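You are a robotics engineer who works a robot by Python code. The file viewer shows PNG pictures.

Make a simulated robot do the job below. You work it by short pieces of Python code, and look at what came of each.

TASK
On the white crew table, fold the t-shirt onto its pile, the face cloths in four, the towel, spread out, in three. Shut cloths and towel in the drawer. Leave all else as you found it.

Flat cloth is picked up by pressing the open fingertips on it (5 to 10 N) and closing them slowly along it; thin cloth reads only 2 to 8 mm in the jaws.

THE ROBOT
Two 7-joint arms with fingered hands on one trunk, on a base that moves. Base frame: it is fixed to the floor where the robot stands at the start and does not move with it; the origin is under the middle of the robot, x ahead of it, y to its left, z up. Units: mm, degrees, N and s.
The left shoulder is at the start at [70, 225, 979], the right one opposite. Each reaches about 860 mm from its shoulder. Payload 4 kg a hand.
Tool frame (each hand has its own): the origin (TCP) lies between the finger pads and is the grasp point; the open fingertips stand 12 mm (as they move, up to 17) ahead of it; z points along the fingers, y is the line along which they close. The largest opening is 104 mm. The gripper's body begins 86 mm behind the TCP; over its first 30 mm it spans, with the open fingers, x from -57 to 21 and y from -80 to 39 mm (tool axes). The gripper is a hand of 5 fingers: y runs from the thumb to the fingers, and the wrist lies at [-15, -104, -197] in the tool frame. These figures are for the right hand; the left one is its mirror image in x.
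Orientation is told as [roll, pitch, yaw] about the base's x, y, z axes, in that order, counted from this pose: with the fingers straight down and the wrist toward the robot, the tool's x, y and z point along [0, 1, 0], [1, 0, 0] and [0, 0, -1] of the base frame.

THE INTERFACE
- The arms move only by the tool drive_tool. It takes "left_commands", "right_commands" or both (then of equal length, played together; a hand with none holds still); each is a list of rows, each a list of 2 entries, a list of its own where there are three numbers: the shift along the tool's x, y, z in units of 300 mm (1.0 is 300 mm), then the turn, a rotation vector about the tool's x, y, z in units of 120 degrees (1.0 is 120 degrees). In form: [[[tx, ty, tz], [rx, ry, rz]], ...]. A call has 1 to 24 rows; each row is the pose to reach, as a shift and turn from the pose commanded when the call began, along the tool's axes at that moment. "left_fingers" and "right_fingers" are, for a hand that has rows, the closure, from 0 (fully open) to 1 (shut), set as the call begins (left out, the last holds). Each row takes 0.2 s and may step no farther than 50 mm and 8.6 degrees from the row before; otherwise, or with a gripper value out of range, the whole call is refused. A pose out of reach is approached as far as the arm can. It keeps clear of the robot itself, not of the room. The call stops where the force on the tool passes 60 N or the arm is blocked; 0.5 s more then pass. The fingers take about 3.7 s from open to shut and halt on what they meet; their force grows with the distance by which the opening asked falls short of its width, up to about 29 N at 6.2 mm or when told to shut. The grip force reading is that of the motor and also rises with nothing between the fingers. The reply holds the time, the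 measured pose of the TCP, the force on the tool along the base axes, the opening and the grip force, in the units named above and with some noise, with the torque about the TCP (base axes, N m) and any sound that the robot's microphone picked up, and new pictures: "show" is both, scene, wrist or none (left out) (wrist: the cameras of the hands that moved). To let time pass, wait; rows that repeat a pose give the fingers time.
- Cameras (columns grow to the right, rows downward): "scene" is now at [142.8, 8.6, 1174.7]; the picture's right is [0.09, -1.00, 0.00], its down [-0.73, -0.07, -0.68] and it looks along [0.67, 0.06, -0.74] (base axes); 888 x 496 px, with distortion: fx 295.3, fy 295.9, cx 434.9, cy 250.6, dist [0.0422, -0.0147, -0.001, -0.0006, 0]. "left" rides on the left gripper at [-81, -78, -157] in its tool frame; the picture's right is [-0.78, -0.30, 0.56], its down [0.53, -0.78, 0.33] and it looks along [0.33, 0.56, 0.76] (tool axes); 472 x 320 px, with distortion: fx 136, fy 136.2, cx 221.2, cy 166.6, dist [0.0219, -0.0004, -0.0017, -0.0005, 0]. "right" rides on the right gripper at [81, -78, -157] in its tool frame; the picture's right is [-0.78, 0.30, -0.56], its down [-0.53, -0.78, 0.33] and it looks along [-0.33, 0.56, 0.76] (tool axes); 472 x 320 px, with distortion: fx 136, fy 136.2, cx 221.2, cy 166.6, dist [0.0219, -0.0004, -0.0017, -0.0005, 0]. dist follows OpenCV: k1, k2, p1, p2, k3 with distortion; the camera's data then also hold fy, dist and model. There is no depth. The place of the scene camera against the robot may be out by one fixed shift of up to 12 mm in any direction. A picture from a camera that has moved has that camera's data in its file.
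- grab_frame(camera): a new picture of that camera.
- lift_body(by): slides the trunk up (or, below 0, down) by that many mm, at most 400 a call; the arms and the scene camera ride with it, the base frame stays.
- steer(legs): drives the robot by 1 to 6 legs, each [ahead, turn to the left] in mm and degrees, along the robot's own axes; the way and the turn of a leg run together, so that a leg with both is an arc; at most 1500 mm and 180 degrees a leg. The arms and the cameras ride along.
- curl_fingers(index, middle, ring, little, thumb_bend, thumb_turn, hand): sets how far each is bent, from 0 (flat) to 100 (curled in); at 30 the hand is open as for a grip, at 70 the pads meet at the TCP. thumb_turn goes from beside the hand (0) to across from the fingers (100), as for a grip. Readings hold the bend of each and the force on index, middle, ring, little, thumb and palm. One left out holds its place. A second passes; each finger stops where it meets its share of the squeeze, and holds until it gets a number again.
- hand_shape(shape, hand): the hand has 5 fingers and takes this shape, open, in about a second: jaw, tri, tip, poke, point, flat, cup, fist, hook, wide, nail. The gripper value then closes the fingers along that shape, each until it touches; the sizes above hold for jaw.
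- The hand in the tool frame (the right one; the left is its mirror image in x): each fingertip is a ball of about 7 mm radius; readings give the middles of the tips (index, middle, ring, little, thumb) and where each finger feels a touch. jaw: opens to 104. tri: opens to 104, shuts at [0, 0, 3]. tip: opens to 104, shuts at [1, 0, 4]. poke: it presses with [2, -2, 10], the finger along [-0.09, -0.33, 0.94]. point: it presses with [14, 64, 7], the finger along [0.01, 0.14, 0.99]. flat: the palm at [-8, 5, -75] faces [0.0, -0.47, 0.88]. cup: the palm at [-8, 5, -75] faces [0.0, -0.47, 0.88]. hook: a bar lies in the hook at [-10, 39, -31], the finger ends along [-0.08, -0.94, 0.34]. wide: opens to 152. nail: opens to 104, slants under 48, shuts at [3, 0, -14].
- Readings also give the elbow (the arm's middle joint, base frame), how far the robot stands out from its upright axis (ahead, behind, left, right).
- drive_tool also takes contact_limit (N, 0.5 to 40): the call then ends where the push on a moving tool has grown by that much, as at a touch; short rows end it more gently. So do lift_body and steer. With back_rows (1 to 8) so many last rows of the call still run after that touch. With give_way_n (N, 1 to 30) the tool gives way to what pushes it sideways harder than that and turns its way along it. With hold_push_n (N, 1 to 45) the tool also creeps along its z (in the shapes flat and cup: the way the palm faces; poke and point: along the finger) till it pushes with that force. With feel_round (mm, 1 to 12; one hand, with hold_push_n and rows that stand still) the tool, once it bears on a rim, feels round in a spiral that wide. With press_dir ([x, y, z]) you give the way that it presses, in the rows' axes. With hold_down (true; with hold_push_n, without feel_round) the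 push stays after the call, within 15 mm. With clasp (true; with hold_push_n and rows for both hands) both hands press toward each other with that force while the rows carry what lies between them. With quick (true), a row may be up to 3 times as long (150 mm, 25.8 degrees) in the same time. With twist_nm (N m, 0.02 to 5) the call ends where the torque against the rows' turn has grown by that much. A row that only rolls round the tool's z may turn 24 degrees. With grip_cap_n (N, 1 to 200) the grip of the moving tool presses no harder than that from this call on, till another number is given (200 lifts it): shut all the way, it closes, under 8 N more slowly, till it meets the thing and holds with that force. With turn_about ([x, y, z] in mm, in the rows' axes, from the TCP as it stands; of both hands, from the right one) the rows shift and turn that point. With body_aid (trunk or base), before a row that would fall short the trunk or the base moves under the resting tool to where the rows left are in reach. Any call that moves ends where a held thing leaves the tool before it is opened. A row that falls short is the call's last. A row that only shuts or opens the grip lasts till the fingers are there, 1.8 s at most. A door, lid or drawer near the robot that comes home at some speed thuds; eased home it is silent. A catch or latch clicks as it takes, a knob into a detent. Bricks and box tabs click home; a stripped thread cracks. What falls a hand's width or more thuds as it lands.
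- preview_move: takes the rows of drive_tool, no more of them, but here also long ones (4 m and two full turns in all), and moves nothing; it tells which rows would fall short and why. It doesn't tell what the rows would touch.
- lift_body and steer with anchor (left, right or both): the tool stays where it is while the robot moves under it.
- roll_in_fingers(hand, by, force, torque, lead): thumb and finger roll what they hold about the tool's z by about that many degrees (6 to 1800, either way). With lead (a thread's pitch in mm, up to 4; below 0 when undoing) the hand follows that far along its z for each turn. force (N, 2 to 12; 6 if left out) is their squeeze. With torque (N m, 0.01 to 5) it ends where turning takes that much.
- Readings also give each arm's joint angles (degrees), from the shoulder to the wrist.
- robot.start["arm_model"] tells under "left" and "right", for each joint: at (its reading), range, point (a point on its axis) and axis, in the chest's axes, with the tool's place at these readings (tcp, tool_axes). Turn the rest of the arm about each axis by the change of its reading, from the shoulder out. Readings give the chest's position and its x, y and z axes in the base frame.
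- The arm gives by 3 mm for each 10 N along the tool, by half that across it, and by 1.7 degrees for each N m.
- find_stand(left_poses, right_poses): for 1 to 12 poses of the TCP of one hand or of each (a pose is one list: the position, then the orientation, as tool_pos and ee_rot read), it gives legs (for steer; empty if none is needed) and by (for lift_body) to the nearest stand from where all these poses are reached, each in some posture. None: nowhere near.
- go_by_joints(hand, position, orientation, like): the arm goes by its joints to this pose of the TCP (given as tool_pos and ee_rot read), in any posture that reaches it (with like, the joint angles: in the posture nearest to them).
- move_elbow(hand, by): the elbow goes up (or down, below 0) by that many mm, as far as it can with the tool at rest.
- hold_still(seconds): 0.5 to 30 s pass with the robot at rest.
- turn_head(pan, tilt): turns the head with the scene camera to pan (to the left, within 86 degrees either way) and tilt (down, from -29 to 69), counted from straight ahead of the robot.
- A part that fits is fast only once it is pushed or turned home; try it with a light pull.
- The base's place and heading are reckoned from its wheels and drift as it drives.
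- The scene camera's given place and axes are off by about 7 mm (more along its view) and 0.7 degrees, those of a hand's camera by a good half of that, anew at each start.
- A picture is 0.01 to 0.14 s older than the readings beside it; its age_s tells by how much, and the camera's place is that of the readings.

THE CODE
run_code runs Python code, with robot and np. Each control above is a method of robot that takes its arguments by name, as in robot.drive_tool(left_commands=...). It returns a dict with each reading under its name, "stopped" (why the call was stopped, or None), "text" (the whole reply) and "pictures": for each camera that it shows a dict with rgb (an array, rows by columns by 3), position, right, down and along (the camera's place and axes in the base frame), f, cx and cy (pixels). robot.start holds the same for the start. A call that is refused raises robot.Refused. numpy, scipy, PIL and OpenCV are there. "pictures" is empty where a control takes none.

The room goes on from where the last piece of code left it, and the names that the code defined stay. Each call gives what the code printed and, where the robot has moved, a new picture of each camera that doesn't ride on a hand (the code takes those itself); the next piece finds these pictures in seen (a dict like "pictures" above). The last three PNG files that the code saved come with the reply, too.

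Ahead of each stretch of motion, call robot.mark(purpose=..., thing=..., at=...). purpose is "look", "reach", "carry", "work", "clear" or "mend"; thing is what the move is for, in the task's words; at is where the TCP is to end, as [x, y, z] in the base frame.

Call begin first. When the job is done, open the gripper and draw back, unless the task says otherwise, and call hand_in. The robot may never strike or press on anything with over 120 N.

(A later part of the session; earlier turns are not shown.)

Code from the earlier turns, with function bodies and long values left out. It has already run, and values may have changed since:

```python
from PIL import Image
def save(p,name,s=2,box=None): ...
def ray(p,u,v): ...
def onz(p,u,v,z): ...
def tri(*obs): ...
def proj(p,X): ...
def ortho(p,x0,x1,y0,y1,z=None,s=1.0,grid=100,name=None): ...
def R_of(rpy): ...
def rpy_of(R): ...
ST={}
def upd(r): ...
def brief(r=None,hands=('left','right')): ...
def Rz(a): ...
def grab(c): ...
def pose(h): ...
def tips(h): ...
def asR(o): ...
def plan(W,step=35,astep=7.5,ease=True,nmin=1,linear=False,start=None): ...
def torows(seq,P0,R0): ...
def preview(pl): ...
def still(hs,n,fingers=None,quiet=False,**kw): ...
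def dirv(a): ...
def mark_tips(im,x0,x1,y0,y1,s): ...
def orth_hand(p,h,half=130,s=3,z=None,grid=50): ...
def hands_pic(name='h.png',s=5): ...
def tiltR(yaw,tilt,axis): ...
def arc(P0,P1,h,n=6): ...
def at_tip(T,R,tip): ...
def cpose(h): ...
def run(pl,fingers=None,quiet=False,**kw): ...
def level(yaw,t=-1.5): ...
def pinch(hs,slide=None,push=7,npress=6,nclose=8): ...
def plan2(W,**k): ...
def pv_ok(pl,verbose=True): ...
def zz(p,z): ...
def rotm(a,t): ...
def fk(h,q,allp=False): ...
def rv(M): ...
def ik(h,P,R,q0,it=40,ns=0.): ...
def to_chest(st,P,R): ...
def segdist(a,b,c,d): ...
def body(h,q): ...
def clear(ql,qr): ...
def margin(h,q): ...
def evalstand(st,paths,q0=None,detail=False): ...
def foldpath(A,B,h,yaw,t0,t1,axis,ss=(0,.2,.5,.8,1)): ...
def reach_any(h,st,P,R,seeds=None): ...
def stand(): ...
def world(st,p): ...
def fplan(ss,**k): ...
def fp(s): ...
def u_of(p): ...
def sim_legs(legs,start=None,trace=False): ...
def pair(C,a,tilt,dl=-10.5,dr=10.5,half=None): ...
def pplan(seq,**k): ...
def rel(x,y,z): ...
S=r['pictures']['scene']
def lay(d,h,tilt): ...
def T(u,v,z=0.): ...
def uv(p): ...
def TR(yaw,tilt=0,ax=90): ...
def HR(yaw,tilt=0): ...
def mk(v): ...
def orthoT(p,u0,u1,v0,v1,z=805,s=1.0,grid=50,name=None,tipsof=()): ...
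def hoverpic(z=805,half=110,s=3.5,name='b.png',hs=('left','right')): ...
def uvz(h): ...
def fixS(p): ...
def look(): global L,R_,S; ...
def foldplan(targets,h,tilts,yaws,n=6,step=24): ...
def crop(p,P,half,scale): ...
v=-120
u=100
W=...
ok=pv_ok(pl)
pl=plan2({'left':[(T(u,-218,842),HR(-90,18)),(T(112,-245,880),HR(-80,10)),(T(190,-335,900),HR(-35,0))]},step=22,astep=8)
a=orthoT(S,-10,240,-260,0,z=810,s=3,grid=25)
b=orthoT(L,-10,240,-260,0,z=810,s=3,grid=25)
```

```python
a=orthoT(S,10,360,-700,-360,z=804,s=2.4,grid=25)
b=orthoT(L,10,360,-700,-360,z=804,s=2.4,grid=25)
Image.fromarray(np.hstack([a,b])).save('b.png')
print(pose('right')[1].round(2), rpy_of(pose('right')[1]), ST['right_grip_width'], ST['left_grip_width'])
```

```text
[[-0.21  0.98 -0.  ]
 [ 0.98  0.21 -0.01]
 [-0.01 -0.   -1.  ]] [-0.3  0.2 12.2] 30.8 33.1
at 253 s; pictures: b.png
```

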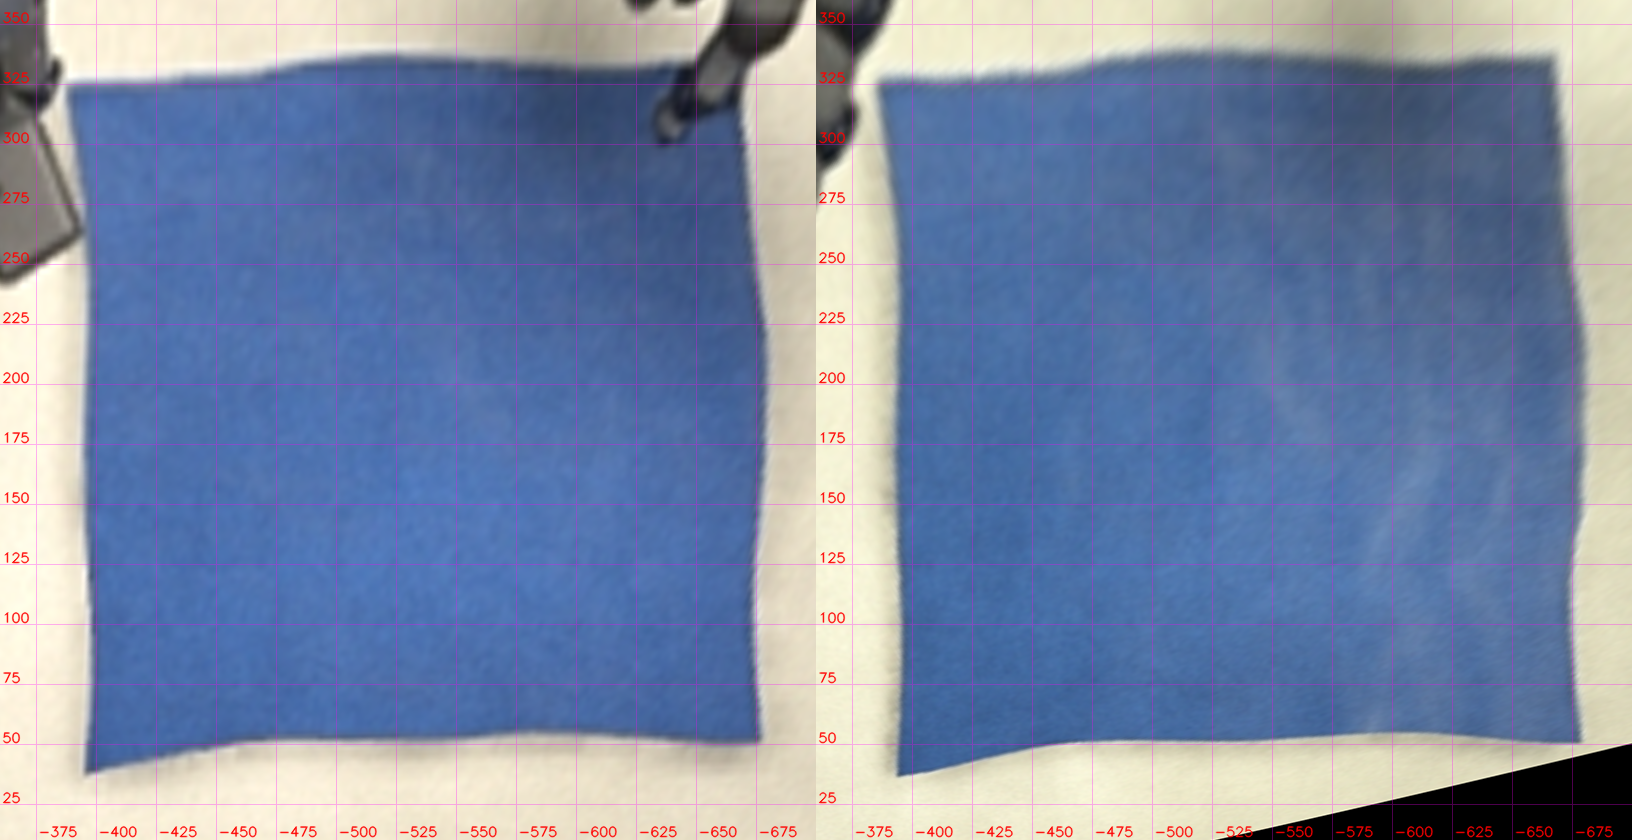

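```python
hs=['left','right']
GL=(182,-420);GR=(190,-653)
W={'left':[(T(184,-405,870),HR(-2,0)),(T(*GL,842),HR(2,0)),(T(*GL,823),HR(2,0))],
   'right':[(T(205,-645,870),HR(2,0)),(T(*GR,842),HR(2,0)),(T(*GR,823),HR(2,0))]}
pl=plan2(W,step=18,astep=7)
ok=pv_ok(pl); print(len(pl['left']),ok)
if ok:
    robot.mark(purpose='reach',thing='blue face cloth',at=list(map(float,T(*GL,815))))
    r=run(pl,fingers={'left':0.6,'right':0.6})
    r=pinch(hs,push=7,nclose=9)
    def both(seq):
        return {'left':[(T(GL[0]+du,GL[1]+dv,z),HR(2,t)) for du,dv,z,t in seq],'right':[(T(GR[0]+du,GR[1]+dv,z),HR(2,t)) for du,dv,z,t in seq]}
    seq=[(-5,0,870,0),(-45,0,925,3),(-100,0,955,8)]
    seq2=[(-112,0,942,9),(-80,0,910,11),(-35,0,872,14),(10,0,843,18),(42,0,826,22)]
    pl=plan2(both(seq+seq2),step=20,astep=7)
    print(len(pl['left']),pv_ok(pl))
```

```text
9 True
   left joints allow a turn about the tool's z of : [170.0, -80.0]
   right joints allow a turn about the tool's z of : [130.0, -30.0]
left pos [680.5, 37.7, 822.6] rot [0.0, 0.3, 9.6] F [-0.8, -0.6, -0.3] w 39.8 gf 0.0 ff [0.0, 0.1, 0.1, 0.0, 0.0, 0.0] elb [473.0, 328.0, 998.0]
right pos [718.8, -192.2, 822.7] rot [0.2, 0.1, 9.8] F [-1.0, 0.7, -1.4] w 39.1 gf 0.0 ff [0.1, 0.0, 0.0, 0.1, 0.0, 0.1] elb [434.0, -449.0, 1131.1]
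t 255.6 base [180.8, 50.2, 8.3] chest [179.3, 48.5, 1200.1]
pressed {'left': ([680.6, 37.9, 813.9], [-1.0, 0.3, 7.5], 40.5), 'right': ([719.6, -191.3, 814.4], [-0.6, -1.2, 6.5], 40.5)}
   left_mean force : [-0.34, 0.04, 6.81]
   right_mean force : [-1.63, 1.55, 6.69]
   left joints allow a turn about the tool's z of : [160.0, -50.0]
   right joints allow a turn about the tool's z of : [130.0, -20.0]
left pos [679.6, 37.4, 814.1] rot [-0.3, 0.0, 9.5] F [-0.3, 0.4, 7.1] w 0.0 gf 29.3 ff [0.0, 0.0, 0.1, 0.0, 0.0, 0.1] elb [470.0, 328.0, 994.0]
right pos [718.6, -189.9, 814.7] rot [0.3, -0.2, 9.9] F [-2.0, 0.9, 7.2] w 0.0 gf 28.6 ff [0.0, 0.0, 0.0, 0.0, 0.1, 0.0] elb [436.0, -446.0, 1126.0]
t 261.0 base [180.8, 50.2, 8.3] chest [177.2, 49.2, 1200.1]
22 True
at 261 s; pictures: scene
```

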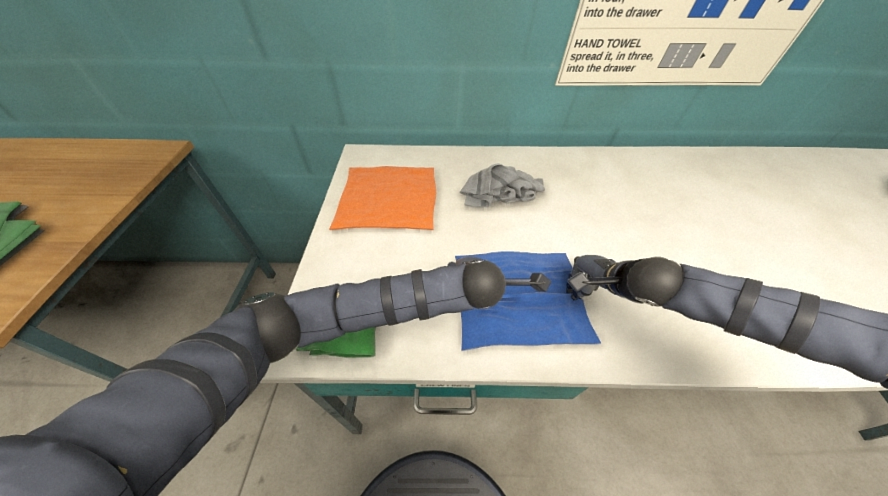

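```python
robot.mark(purpose='work',thing='blue face cloth',at=list(map(float,T(GL[0]+42,GL[1],826))))
seq=[(-5,0,870,0),(-40,0,925,3),(-100,0,955,8)]
pl=plan2(both(seq),step=20,astep=7)
r=run(pl)
look()
save(S,'s.png',4,box=(400,200,680,400))
hands_pic()
```

```text
left joints allow a turn about the tool's z of : [250.0, -80.0]
   right joints allow a turn about the tool's z of : [110.0, -220.0]
left pos [583.3, 25.2, 956.2] rot [0.3, 8.2, 9.7] F [0.0, -1.6, -1.2] w 0.0 gf 29.1 ff [0.0, 0.0, 0.0, 0.0, 0.0, 0.1] elb [523.0, 327.0, 1087.0]
right pos [620.8, -205.3, 955.7] rot [-0.1, 8.3, 9.1] F [0.1, 0.7, -0.9] w 0.0 gf 28.8 ff [0.1, 0.0, 0.1, 0.1, 0.1, 0.1] elb [368.0, -482.0, 1191.0]
t 263.7 base [180.8, 50.2, 8.3] chest [179.3, 48.5, 1200.9]
at 265 s; pictures: scene, s.png, h.png
```

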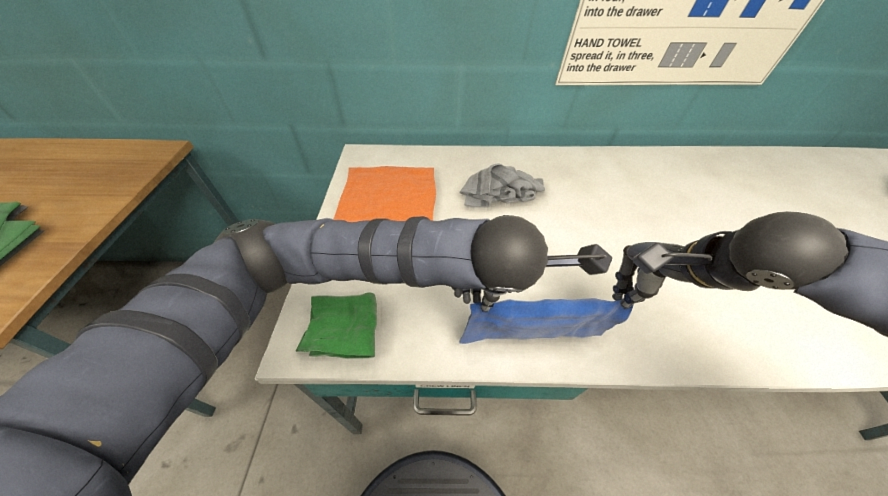

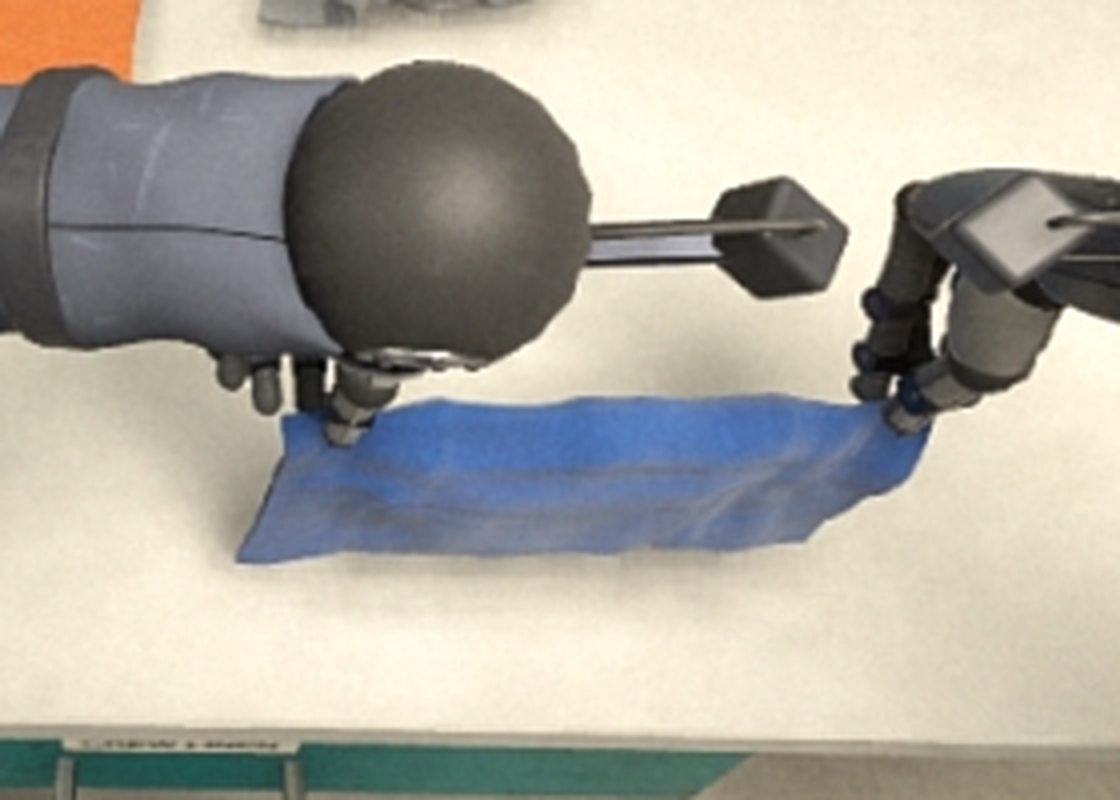

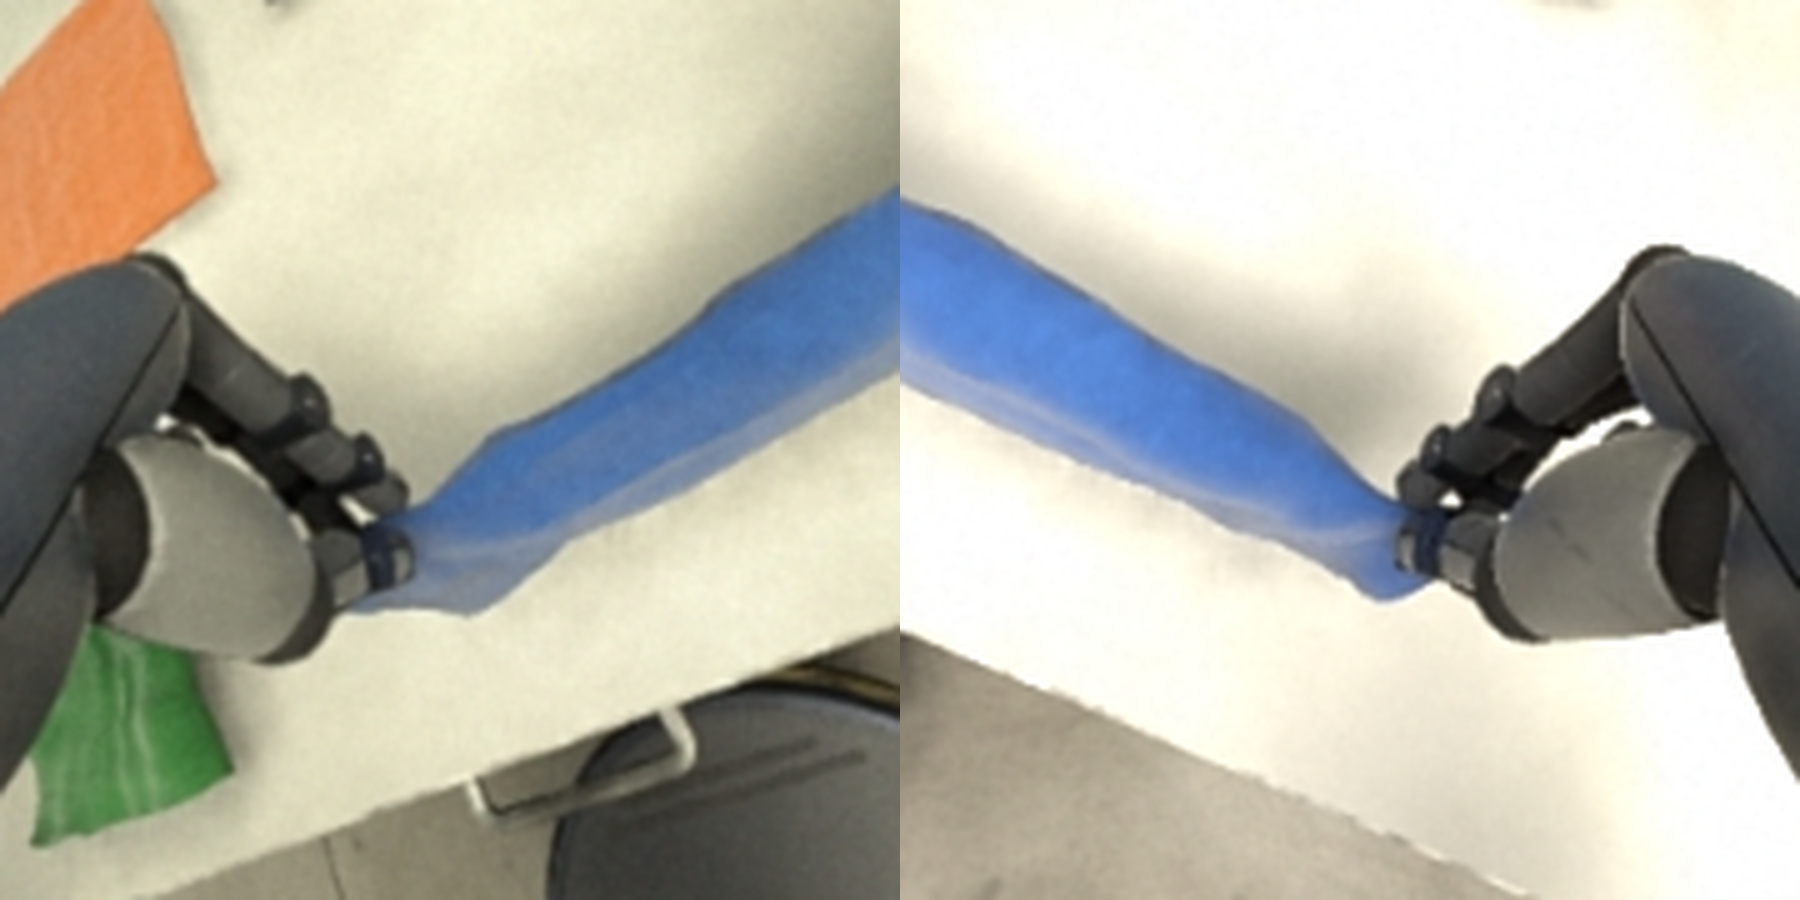

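```python
seq2=[(-104,0,940,9),(-76,0,910,11),(-32,0,872,14),(12,0,843,18),(44,0,826,22)]
pl=plan2(both(seq2),step=18,astep=7)
r=run(pl)
look()
a=orthoT(S,40,280,-700,-360,z=806,s=2.4,grid=25)
b=orthoT(L,40,280,-700,-360,z=806,s=2.4,grid=25)
Image.fromarray(np.hstack([a,b])).save('b.png')
```

```text
left joints allow a turn about the tool's z of : [90.0, -40.0]
   right joints allow a turn about the tool's z of : [130.0, -90.0]
left pos [725.0, 44.0, 825.2] rot [0.2, 22.1, 9.5] F [-1.9, -1.6, 0.4] w 0.0 gf 29.0 ff [0.0, 0.0, 0.0, 0.0, 0.0, 0.0] elb [523.0, 308.0, 1081.0]
right pos [764.0, -185.2, 826.5] rot [0.0, 21.9, 9.6] F [-0.2, 1.3, -0.7] w 0.0 gf 28.6 ff [0.1, 0.0, 0.1, 0.1, 0.0, 0.0] elb [507.0, -391.0, 1121.0]
t 268.5 base [180.7, 50.2, 8.3] chest [179.3, 48.6, 1200.1]
at 269 s; pictures: scene, b.png
```

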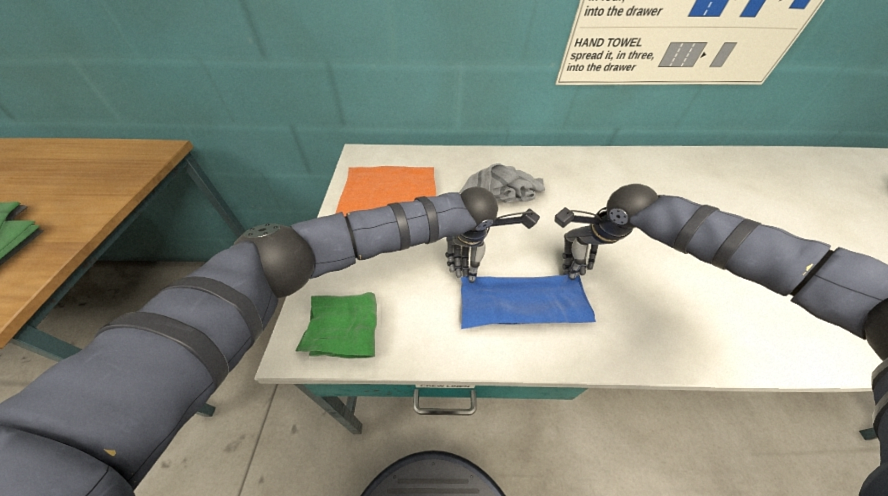

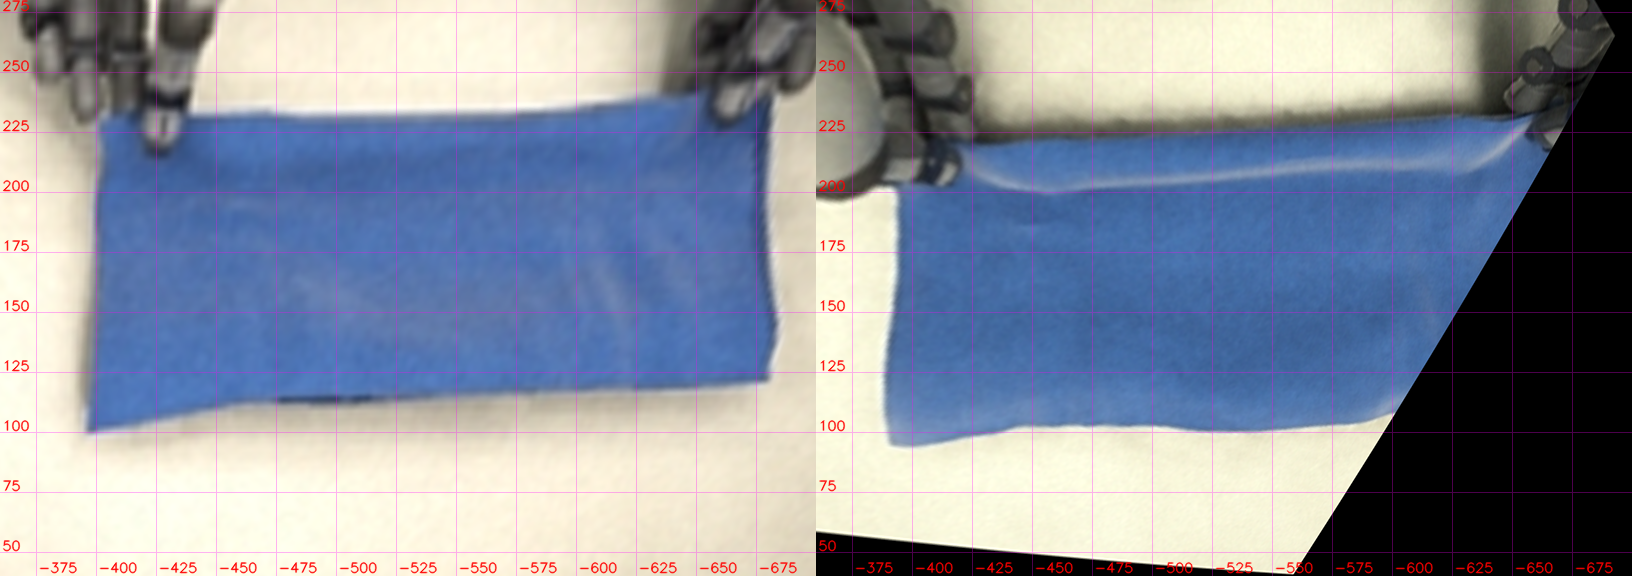

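```python
W={'left':[(T(238,-420,842),HR(2,18)),(T(262,-400,880),HR(2,8)),(T(330,-290,890),HR(0,0)),(T(405,-192,868),HR(0,0))],
   'right':[(T(246,-653,842),HR(2,18)),(T(245,-645,880),HR(14,8)),(T(215,-590,890),HR(55,0)),(T(175,-538,868),HR(92,0))]}
robot.mark(purpose='clear',thing='blue face cloth',at=list(map(float,T(175,-538,868))))
r=still(hs,3,fingers={'left':0.56,'right':0.56},quiet=True)
pl=plan2(W,step=24,astep=8)
ok=pv_ok(pl); print(len(pl['left']),ok)
if ok:
    r=run(pl)
    look()
    a=orthoT(S,60,290,-700,-370,z=806,s=2.6,grid=25)
    b=orthoT(R_,60,290,-700,-370,z=806,s=2.6,grid=25,tipsof=('right',))
    Image.fromarray(np.hstack([a,b])).save('b.png')
    save(R_,'r.png',3)
```

```text
15 True
   left joints allow a turn about the tool's z of : [60.0, -70.0]
   right joints allow a turn about the tool's z of : [190.0, -140.0]
left pos [872.3, 293.4, 867.7] rot [-0.1, 0.1, 7.5] F [1.1, -0.4, -0.1] w 46.0 gf 0.0 ff [0.1, 0.1, 0.0, 0.0, 0.0, 0.0] elb [495.0, 437.0, 1113.0]
right pos [689.6, -79.5, 867.8] rot [0.1, -0.1, 99.6] F [-0.5, -0.3, -1.1] w 46.0 gf 0.0 ff [0.0, 0.1, 0.0, 0.0, 0.0, 0.0] elb [502.0, -394.0, 1114.0]
t 273.6 base [180.7, 50.2, 8.3] chest [179.3, 48.8, 1200.2]
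at 274 s; pictures: scene, b.png, r.png
```

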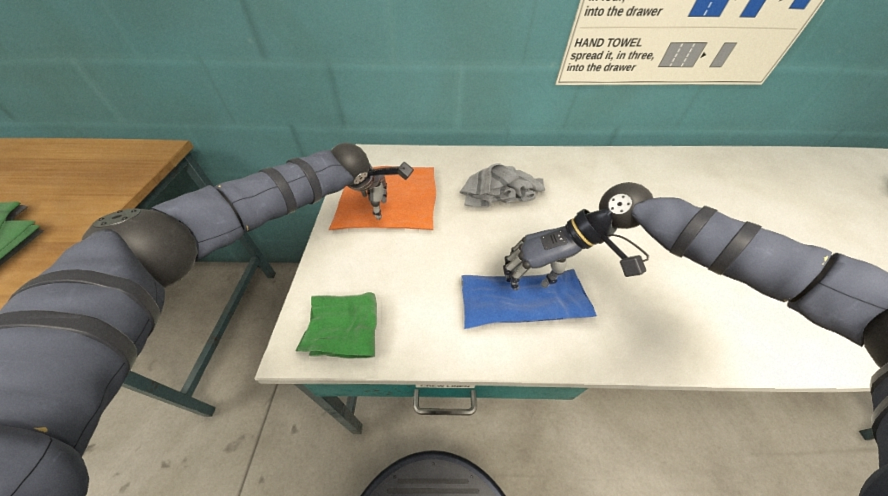

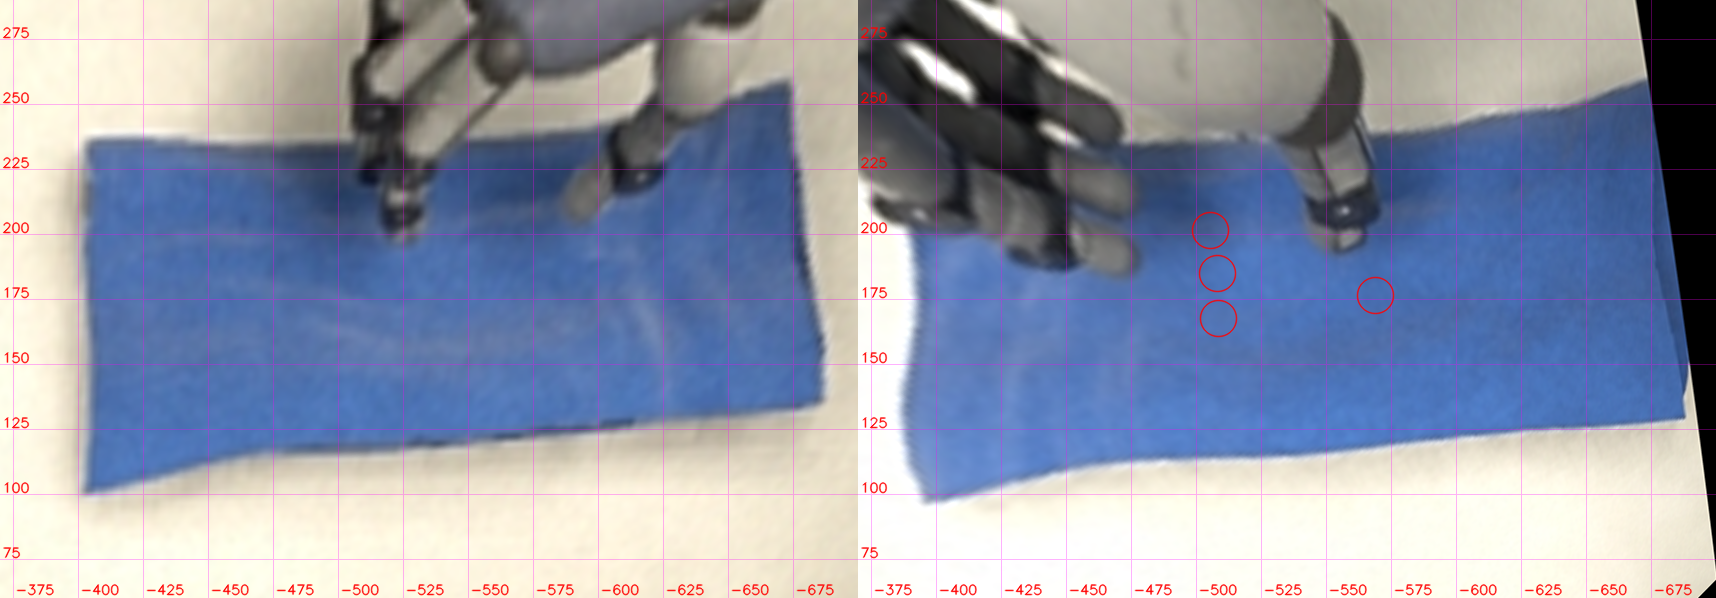

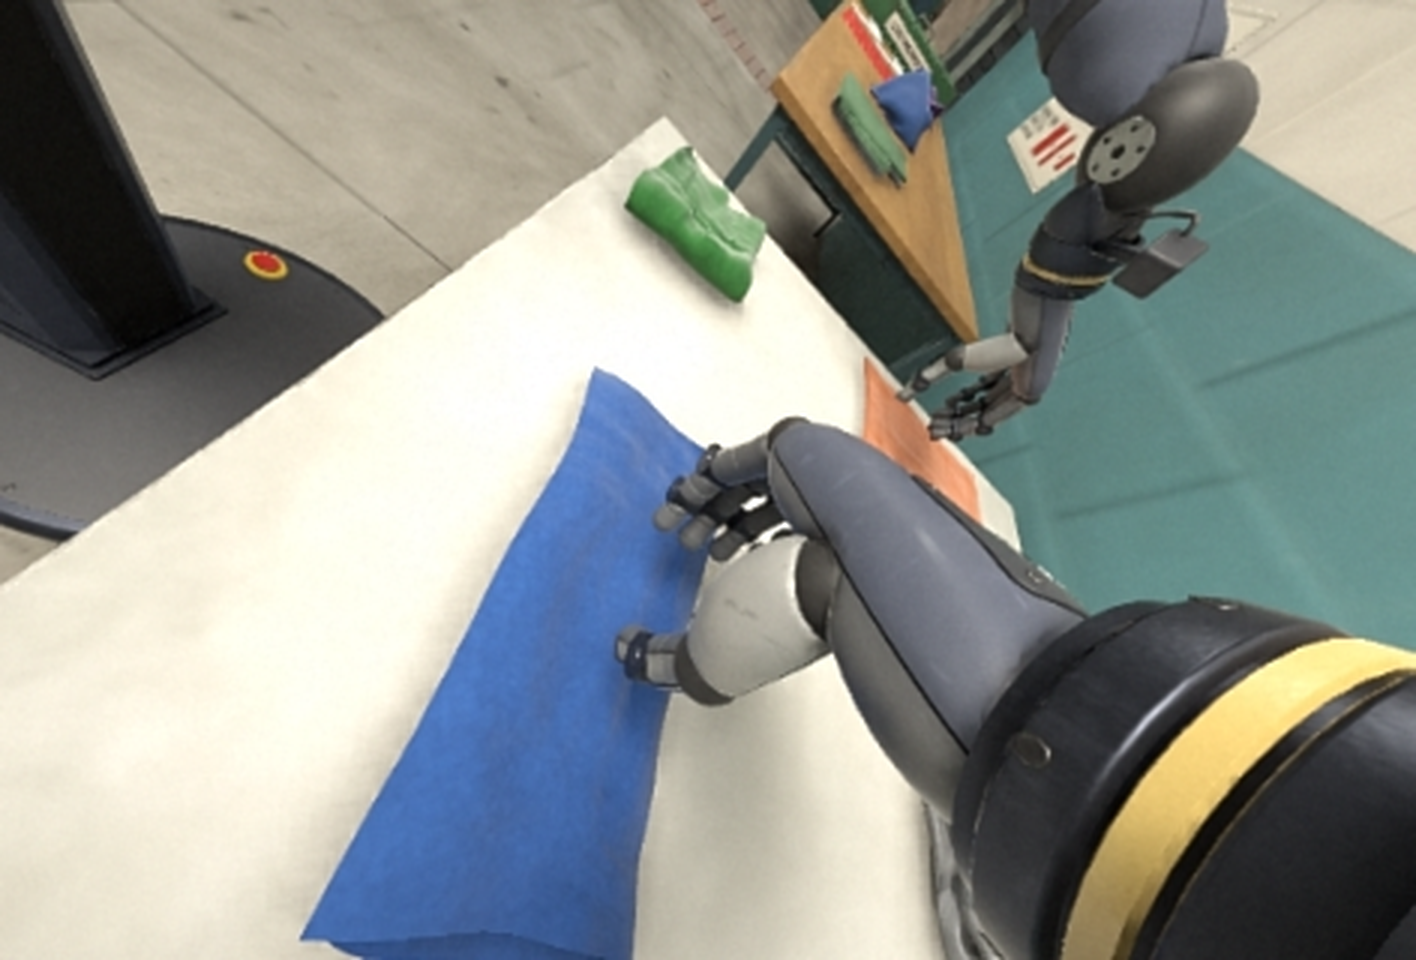

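```python
G=(174,-543)
robot.mark(purpose='reach',thing='blue face cloth',at=list(map(float,T(*G,816))))
pl=plan2({'right':[(T(*G,845),HR(96,0)),(T(*G,824),HR(96,0))]},step=15)
r=run(pl,fingers={'right':0.56})
r=pinch(['right'],push=8,nclose=9)
u=105
seq=[(T(174,-545,875),HR(96,0)),(T(165,-570,930),HR(95,0)),(T(125,-670,965),HR(92,0)),(T(u,-722,962),HR(90,0))]
seq2=[(T(u,-725,945),HR(90,2)),(T(u,-692,912),HR(90,5)),(T(u,-647,872),HR(90,11)),(T(u,-602,843),HR(90,17)),(T(u,-570,828),HR(90,22))]
pl=plan2({'right':seq+seq2},step=22,astep=7)
ok=pv_ok(pl); print(len(pl['right']),ok)
if ok:
    robot.mark(purpose='work',thing='blue face cloth',at=list(map(float,T(u,-570,828))))
    r=run(plan2({'right':seq},step=20,astep=7))
    look()
    save(S,'s.png',4,box=(520,200,780,400))
    save(R_,'r.png',3)
```

```text
right joints allow a turn about the tool's z of : [200.0, -130.0]
right pos [689.7, -85.0, 824.2] rot [0.1, -0.1, 103.2] F [0.0, 0.1, -0.1] w 46.0 gf 0.0 ff [0.0, 0.0, 0.0, 0.0, 0.1, 0.1] elb [503.0, -384.0, 1094.0]
t 274.9 base [180.8, 50.2, 8.3] chest [179.4, 48.8, 1200.2]
pressed {'right': ([689.8, -84.3, 816.5], [-0.8, -0.4, 8.2], 46.0)}
   left_mean force : [0.33, -0.79, -0.06]
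   right_mean force : [-0.26, 0.69, 7.84]
   right joints allow a turn about the tool's z of : [200.0, -130.0]
right pos [689.8, -84.1, 817.1] rot [-0.1, -0.2, 103.2] F [1.3, 0.8, 7.8] w 0.0 gf 29.1 ff [0.1, 0.0, 0.0, 0.0, 0.1, 0.0] elb [503.0, -383.0, 1090.0]
t 280.6 base [180.8, 50.2, 8.3] chest [178.6, 49.1, 1200.2]
25 True
   right joints allow a turn about the tool's z of : [210.0, -120.0]
right pos [645.6, -272.1, 963.7] rot [0.0, 0.2, 98.0] F [-1.1, 1.3, -1.6] w 0.0 gf 28.6 ff [0.1, 0.1, 0.0, 0.1, 0.1, 0.0] elb [383.0, -478.0, 1181.0]
t 284.2 base [180.8, 50.2, 8.3] chest [179.4, 48.7, 1200.0]
at 285 s; pictures: scene, s.png, r.png
```

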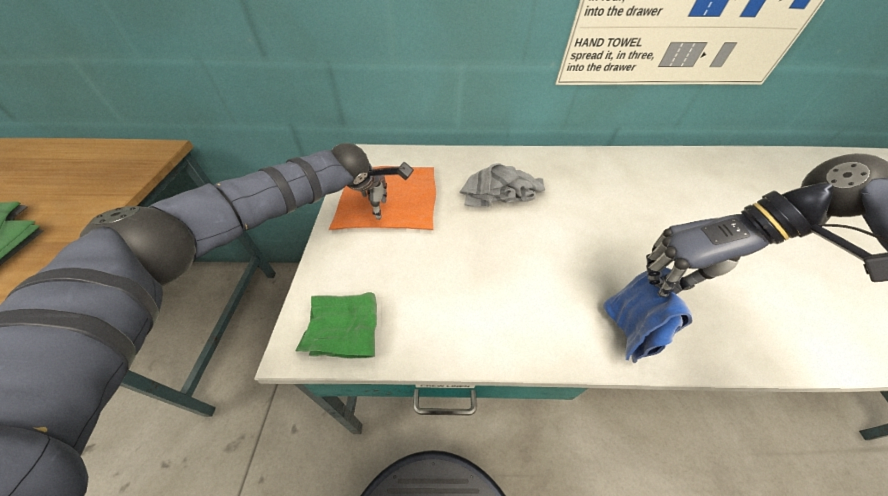

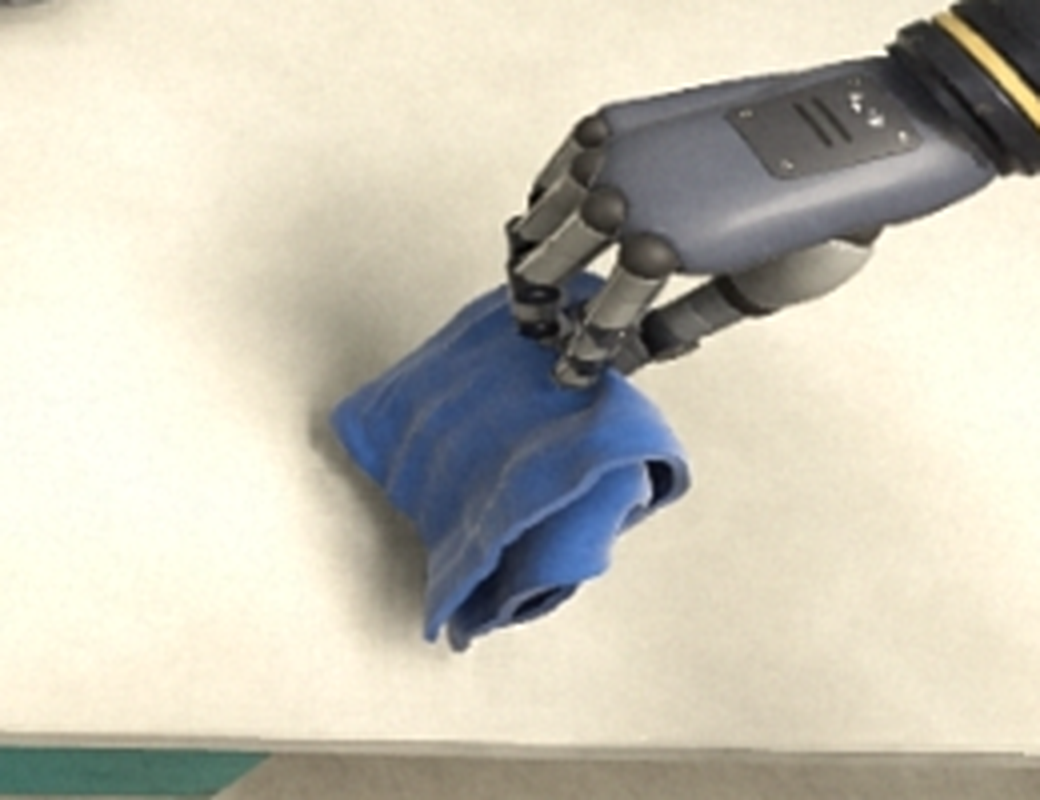

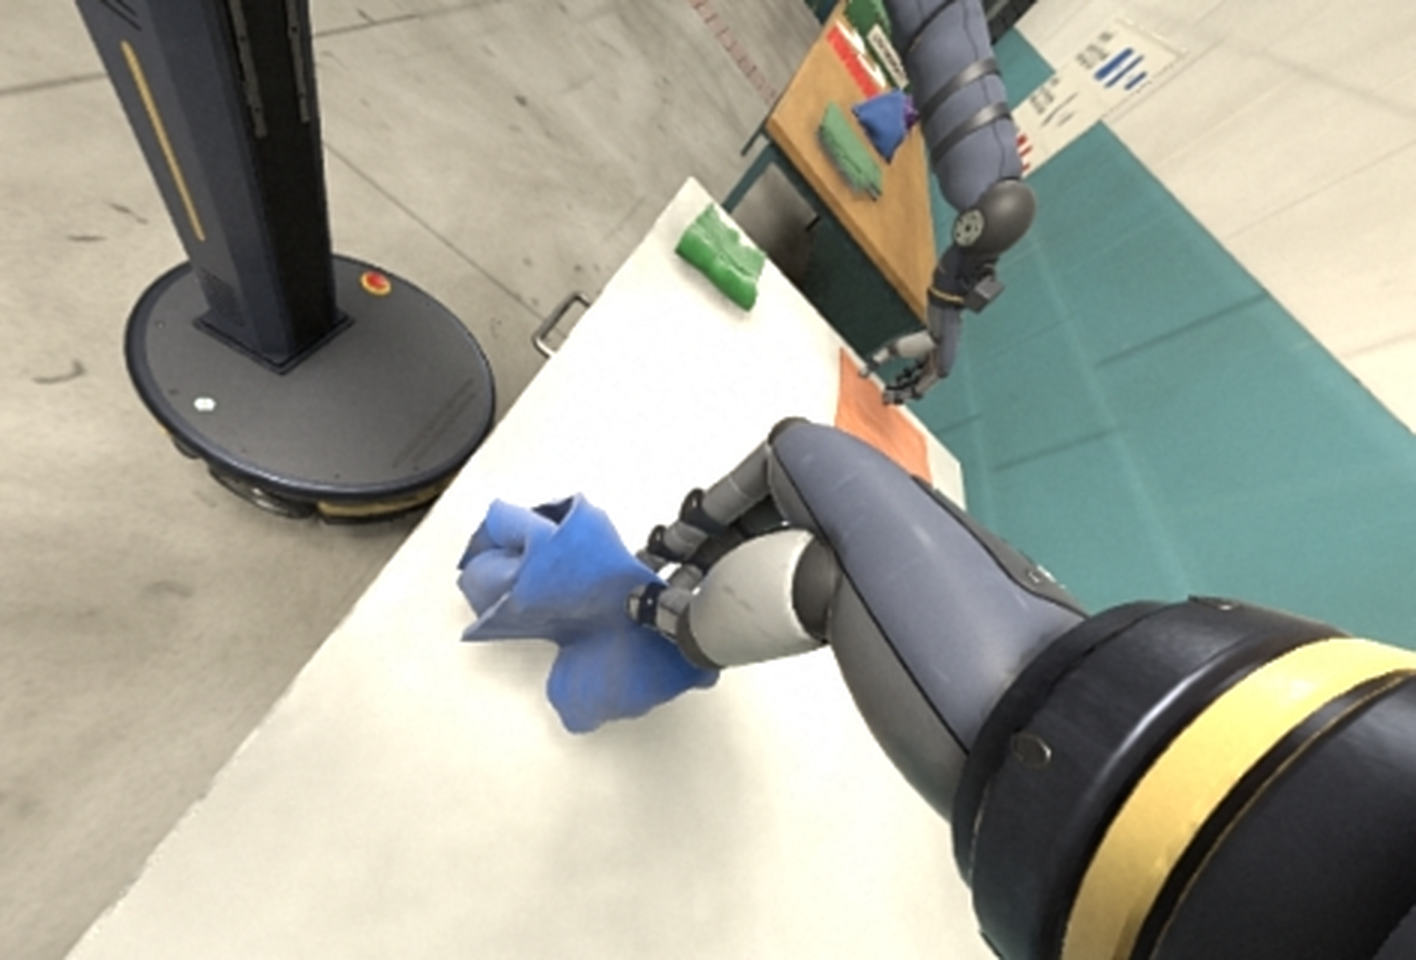

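```python
r=run(plan2({'right':seq2},step=18,astep=7))
look()
save(S,'s.png',4,box=(470,220,730,400))
save(R_,'r.png',3)
```

```text
right joints allow a turn about the tool's z of : [110.0, -170.0]
right pos [624.4, -119.4, 828.0] rot [0.3, 22.1, 97.5] F [-0.9, -1.4, -1.3] w 0.0 gf 29.2 ff [0.0, 0.1, 0.0, 0.1, 0.1, 0.1] elb [490.0, -403.0, 1111.0]
t 288.2 base [180.7, 50.2, 8.3] chest [179.4, 48.9, 1199.9]
at 288 s; pictures: scene, s.png, r.png
```

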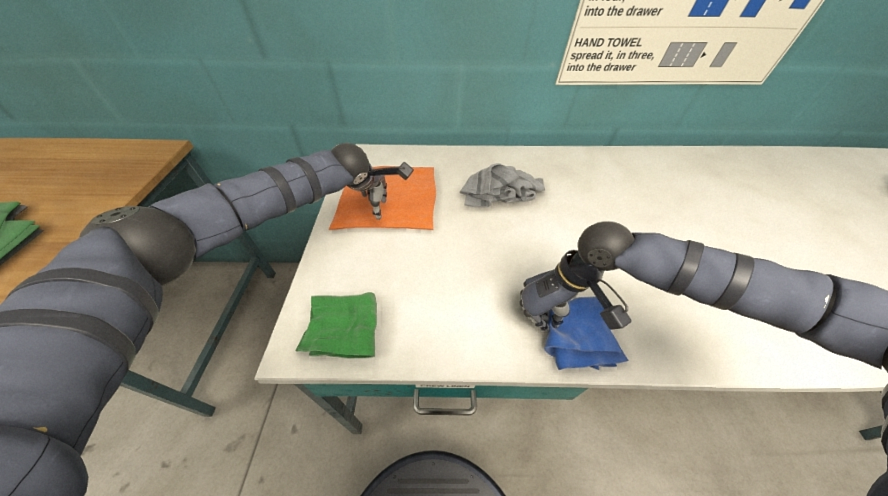

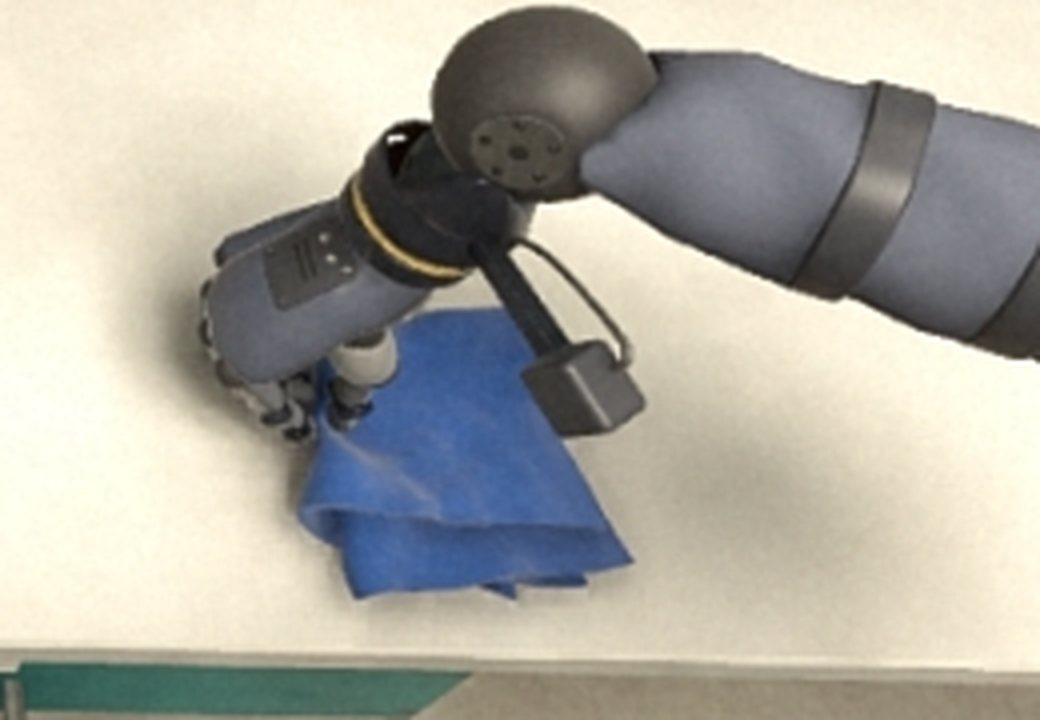

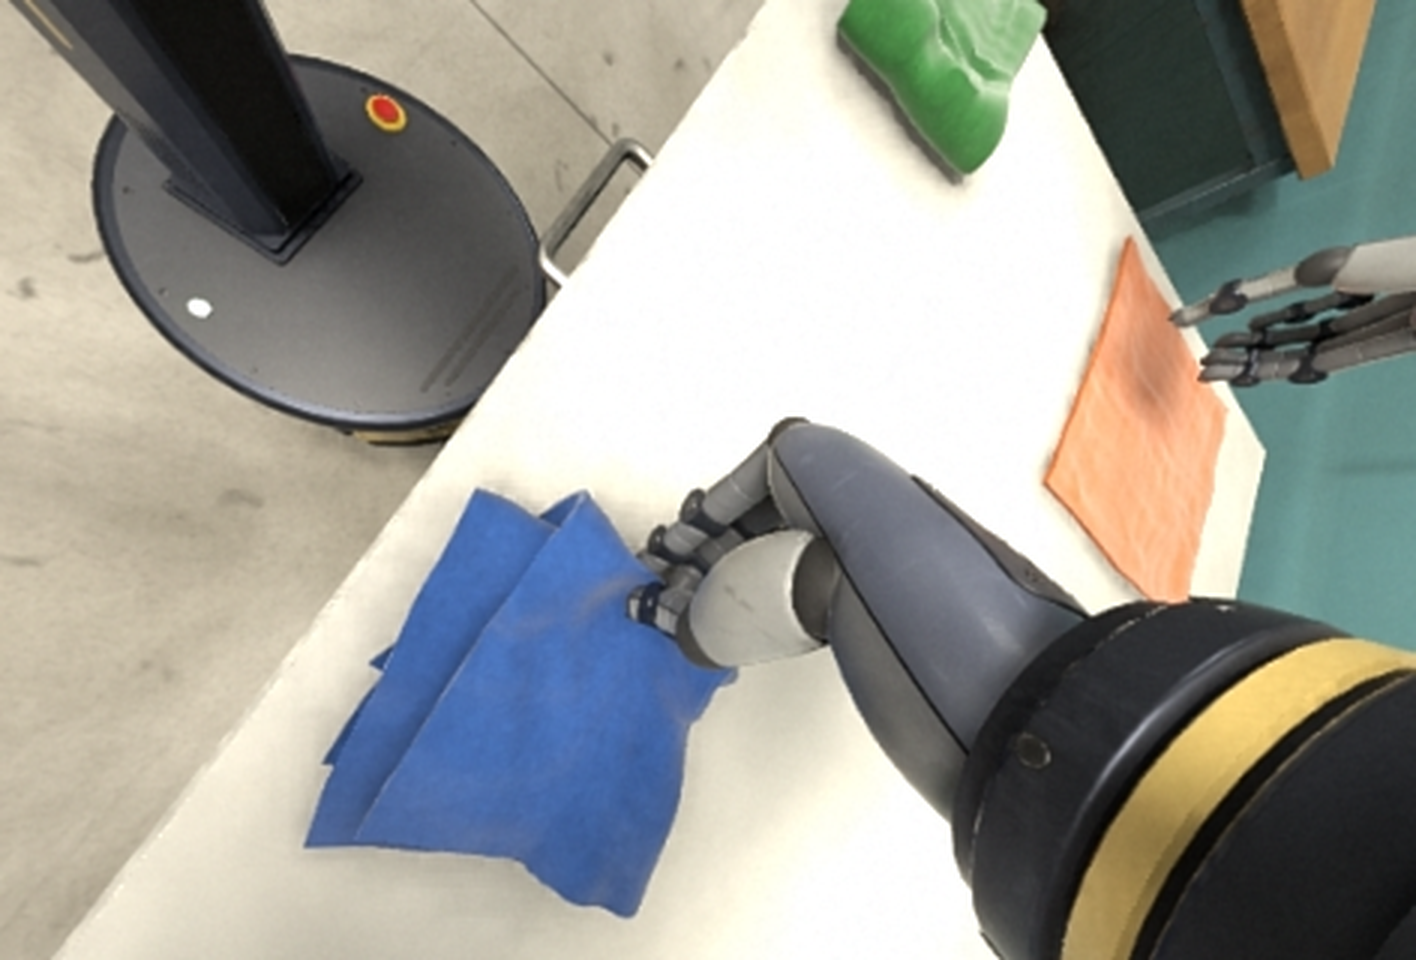

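```python
robot.mark(purpose='clear',thing='blue face cloth',at=list(map(float,T(190,-560,900))))
r=still(['right'],3,fingers={'right':0.66},quiet=True)
pl=plan2({'right':[(T(u,-559,842),HR(90,18)),(T(120,-545,880),HR(75,10)),(T(215,-560,905),HR(30,0))]},step=22,astep=8)
r=run(pl)
look()
a=orthoT(S,-10,220,-750,-520,z=810,s=3.5,grid=25)
b=orthoT(R_,-10,220,-750,-520,z=810,s=3.5,grid=25)
Image.fromarray(np.hstack([a,b])).save('b.png')
save(S,'s.png',8,box=(520,280,650,380))
```

```text
right joints allow a turn about the tool's z of : [140.0, -190.0]
right pos [732.5, -96.6, 904.7] rot [0.0, -0.2, 37.7] F [-1.2, 1.0, -1.2] w 35.0 gf 0.1 ff [0.1, 0.0, 0.0, 0.1, 0.0, 0.0] elb [473.0, -421.0, 1122.0]
t 292.4 base [180.7, 50.2, 8.3] chest [179.5, 48.9, 1199.7]
at 292 s; pictures: scene, b.png, s.png
```

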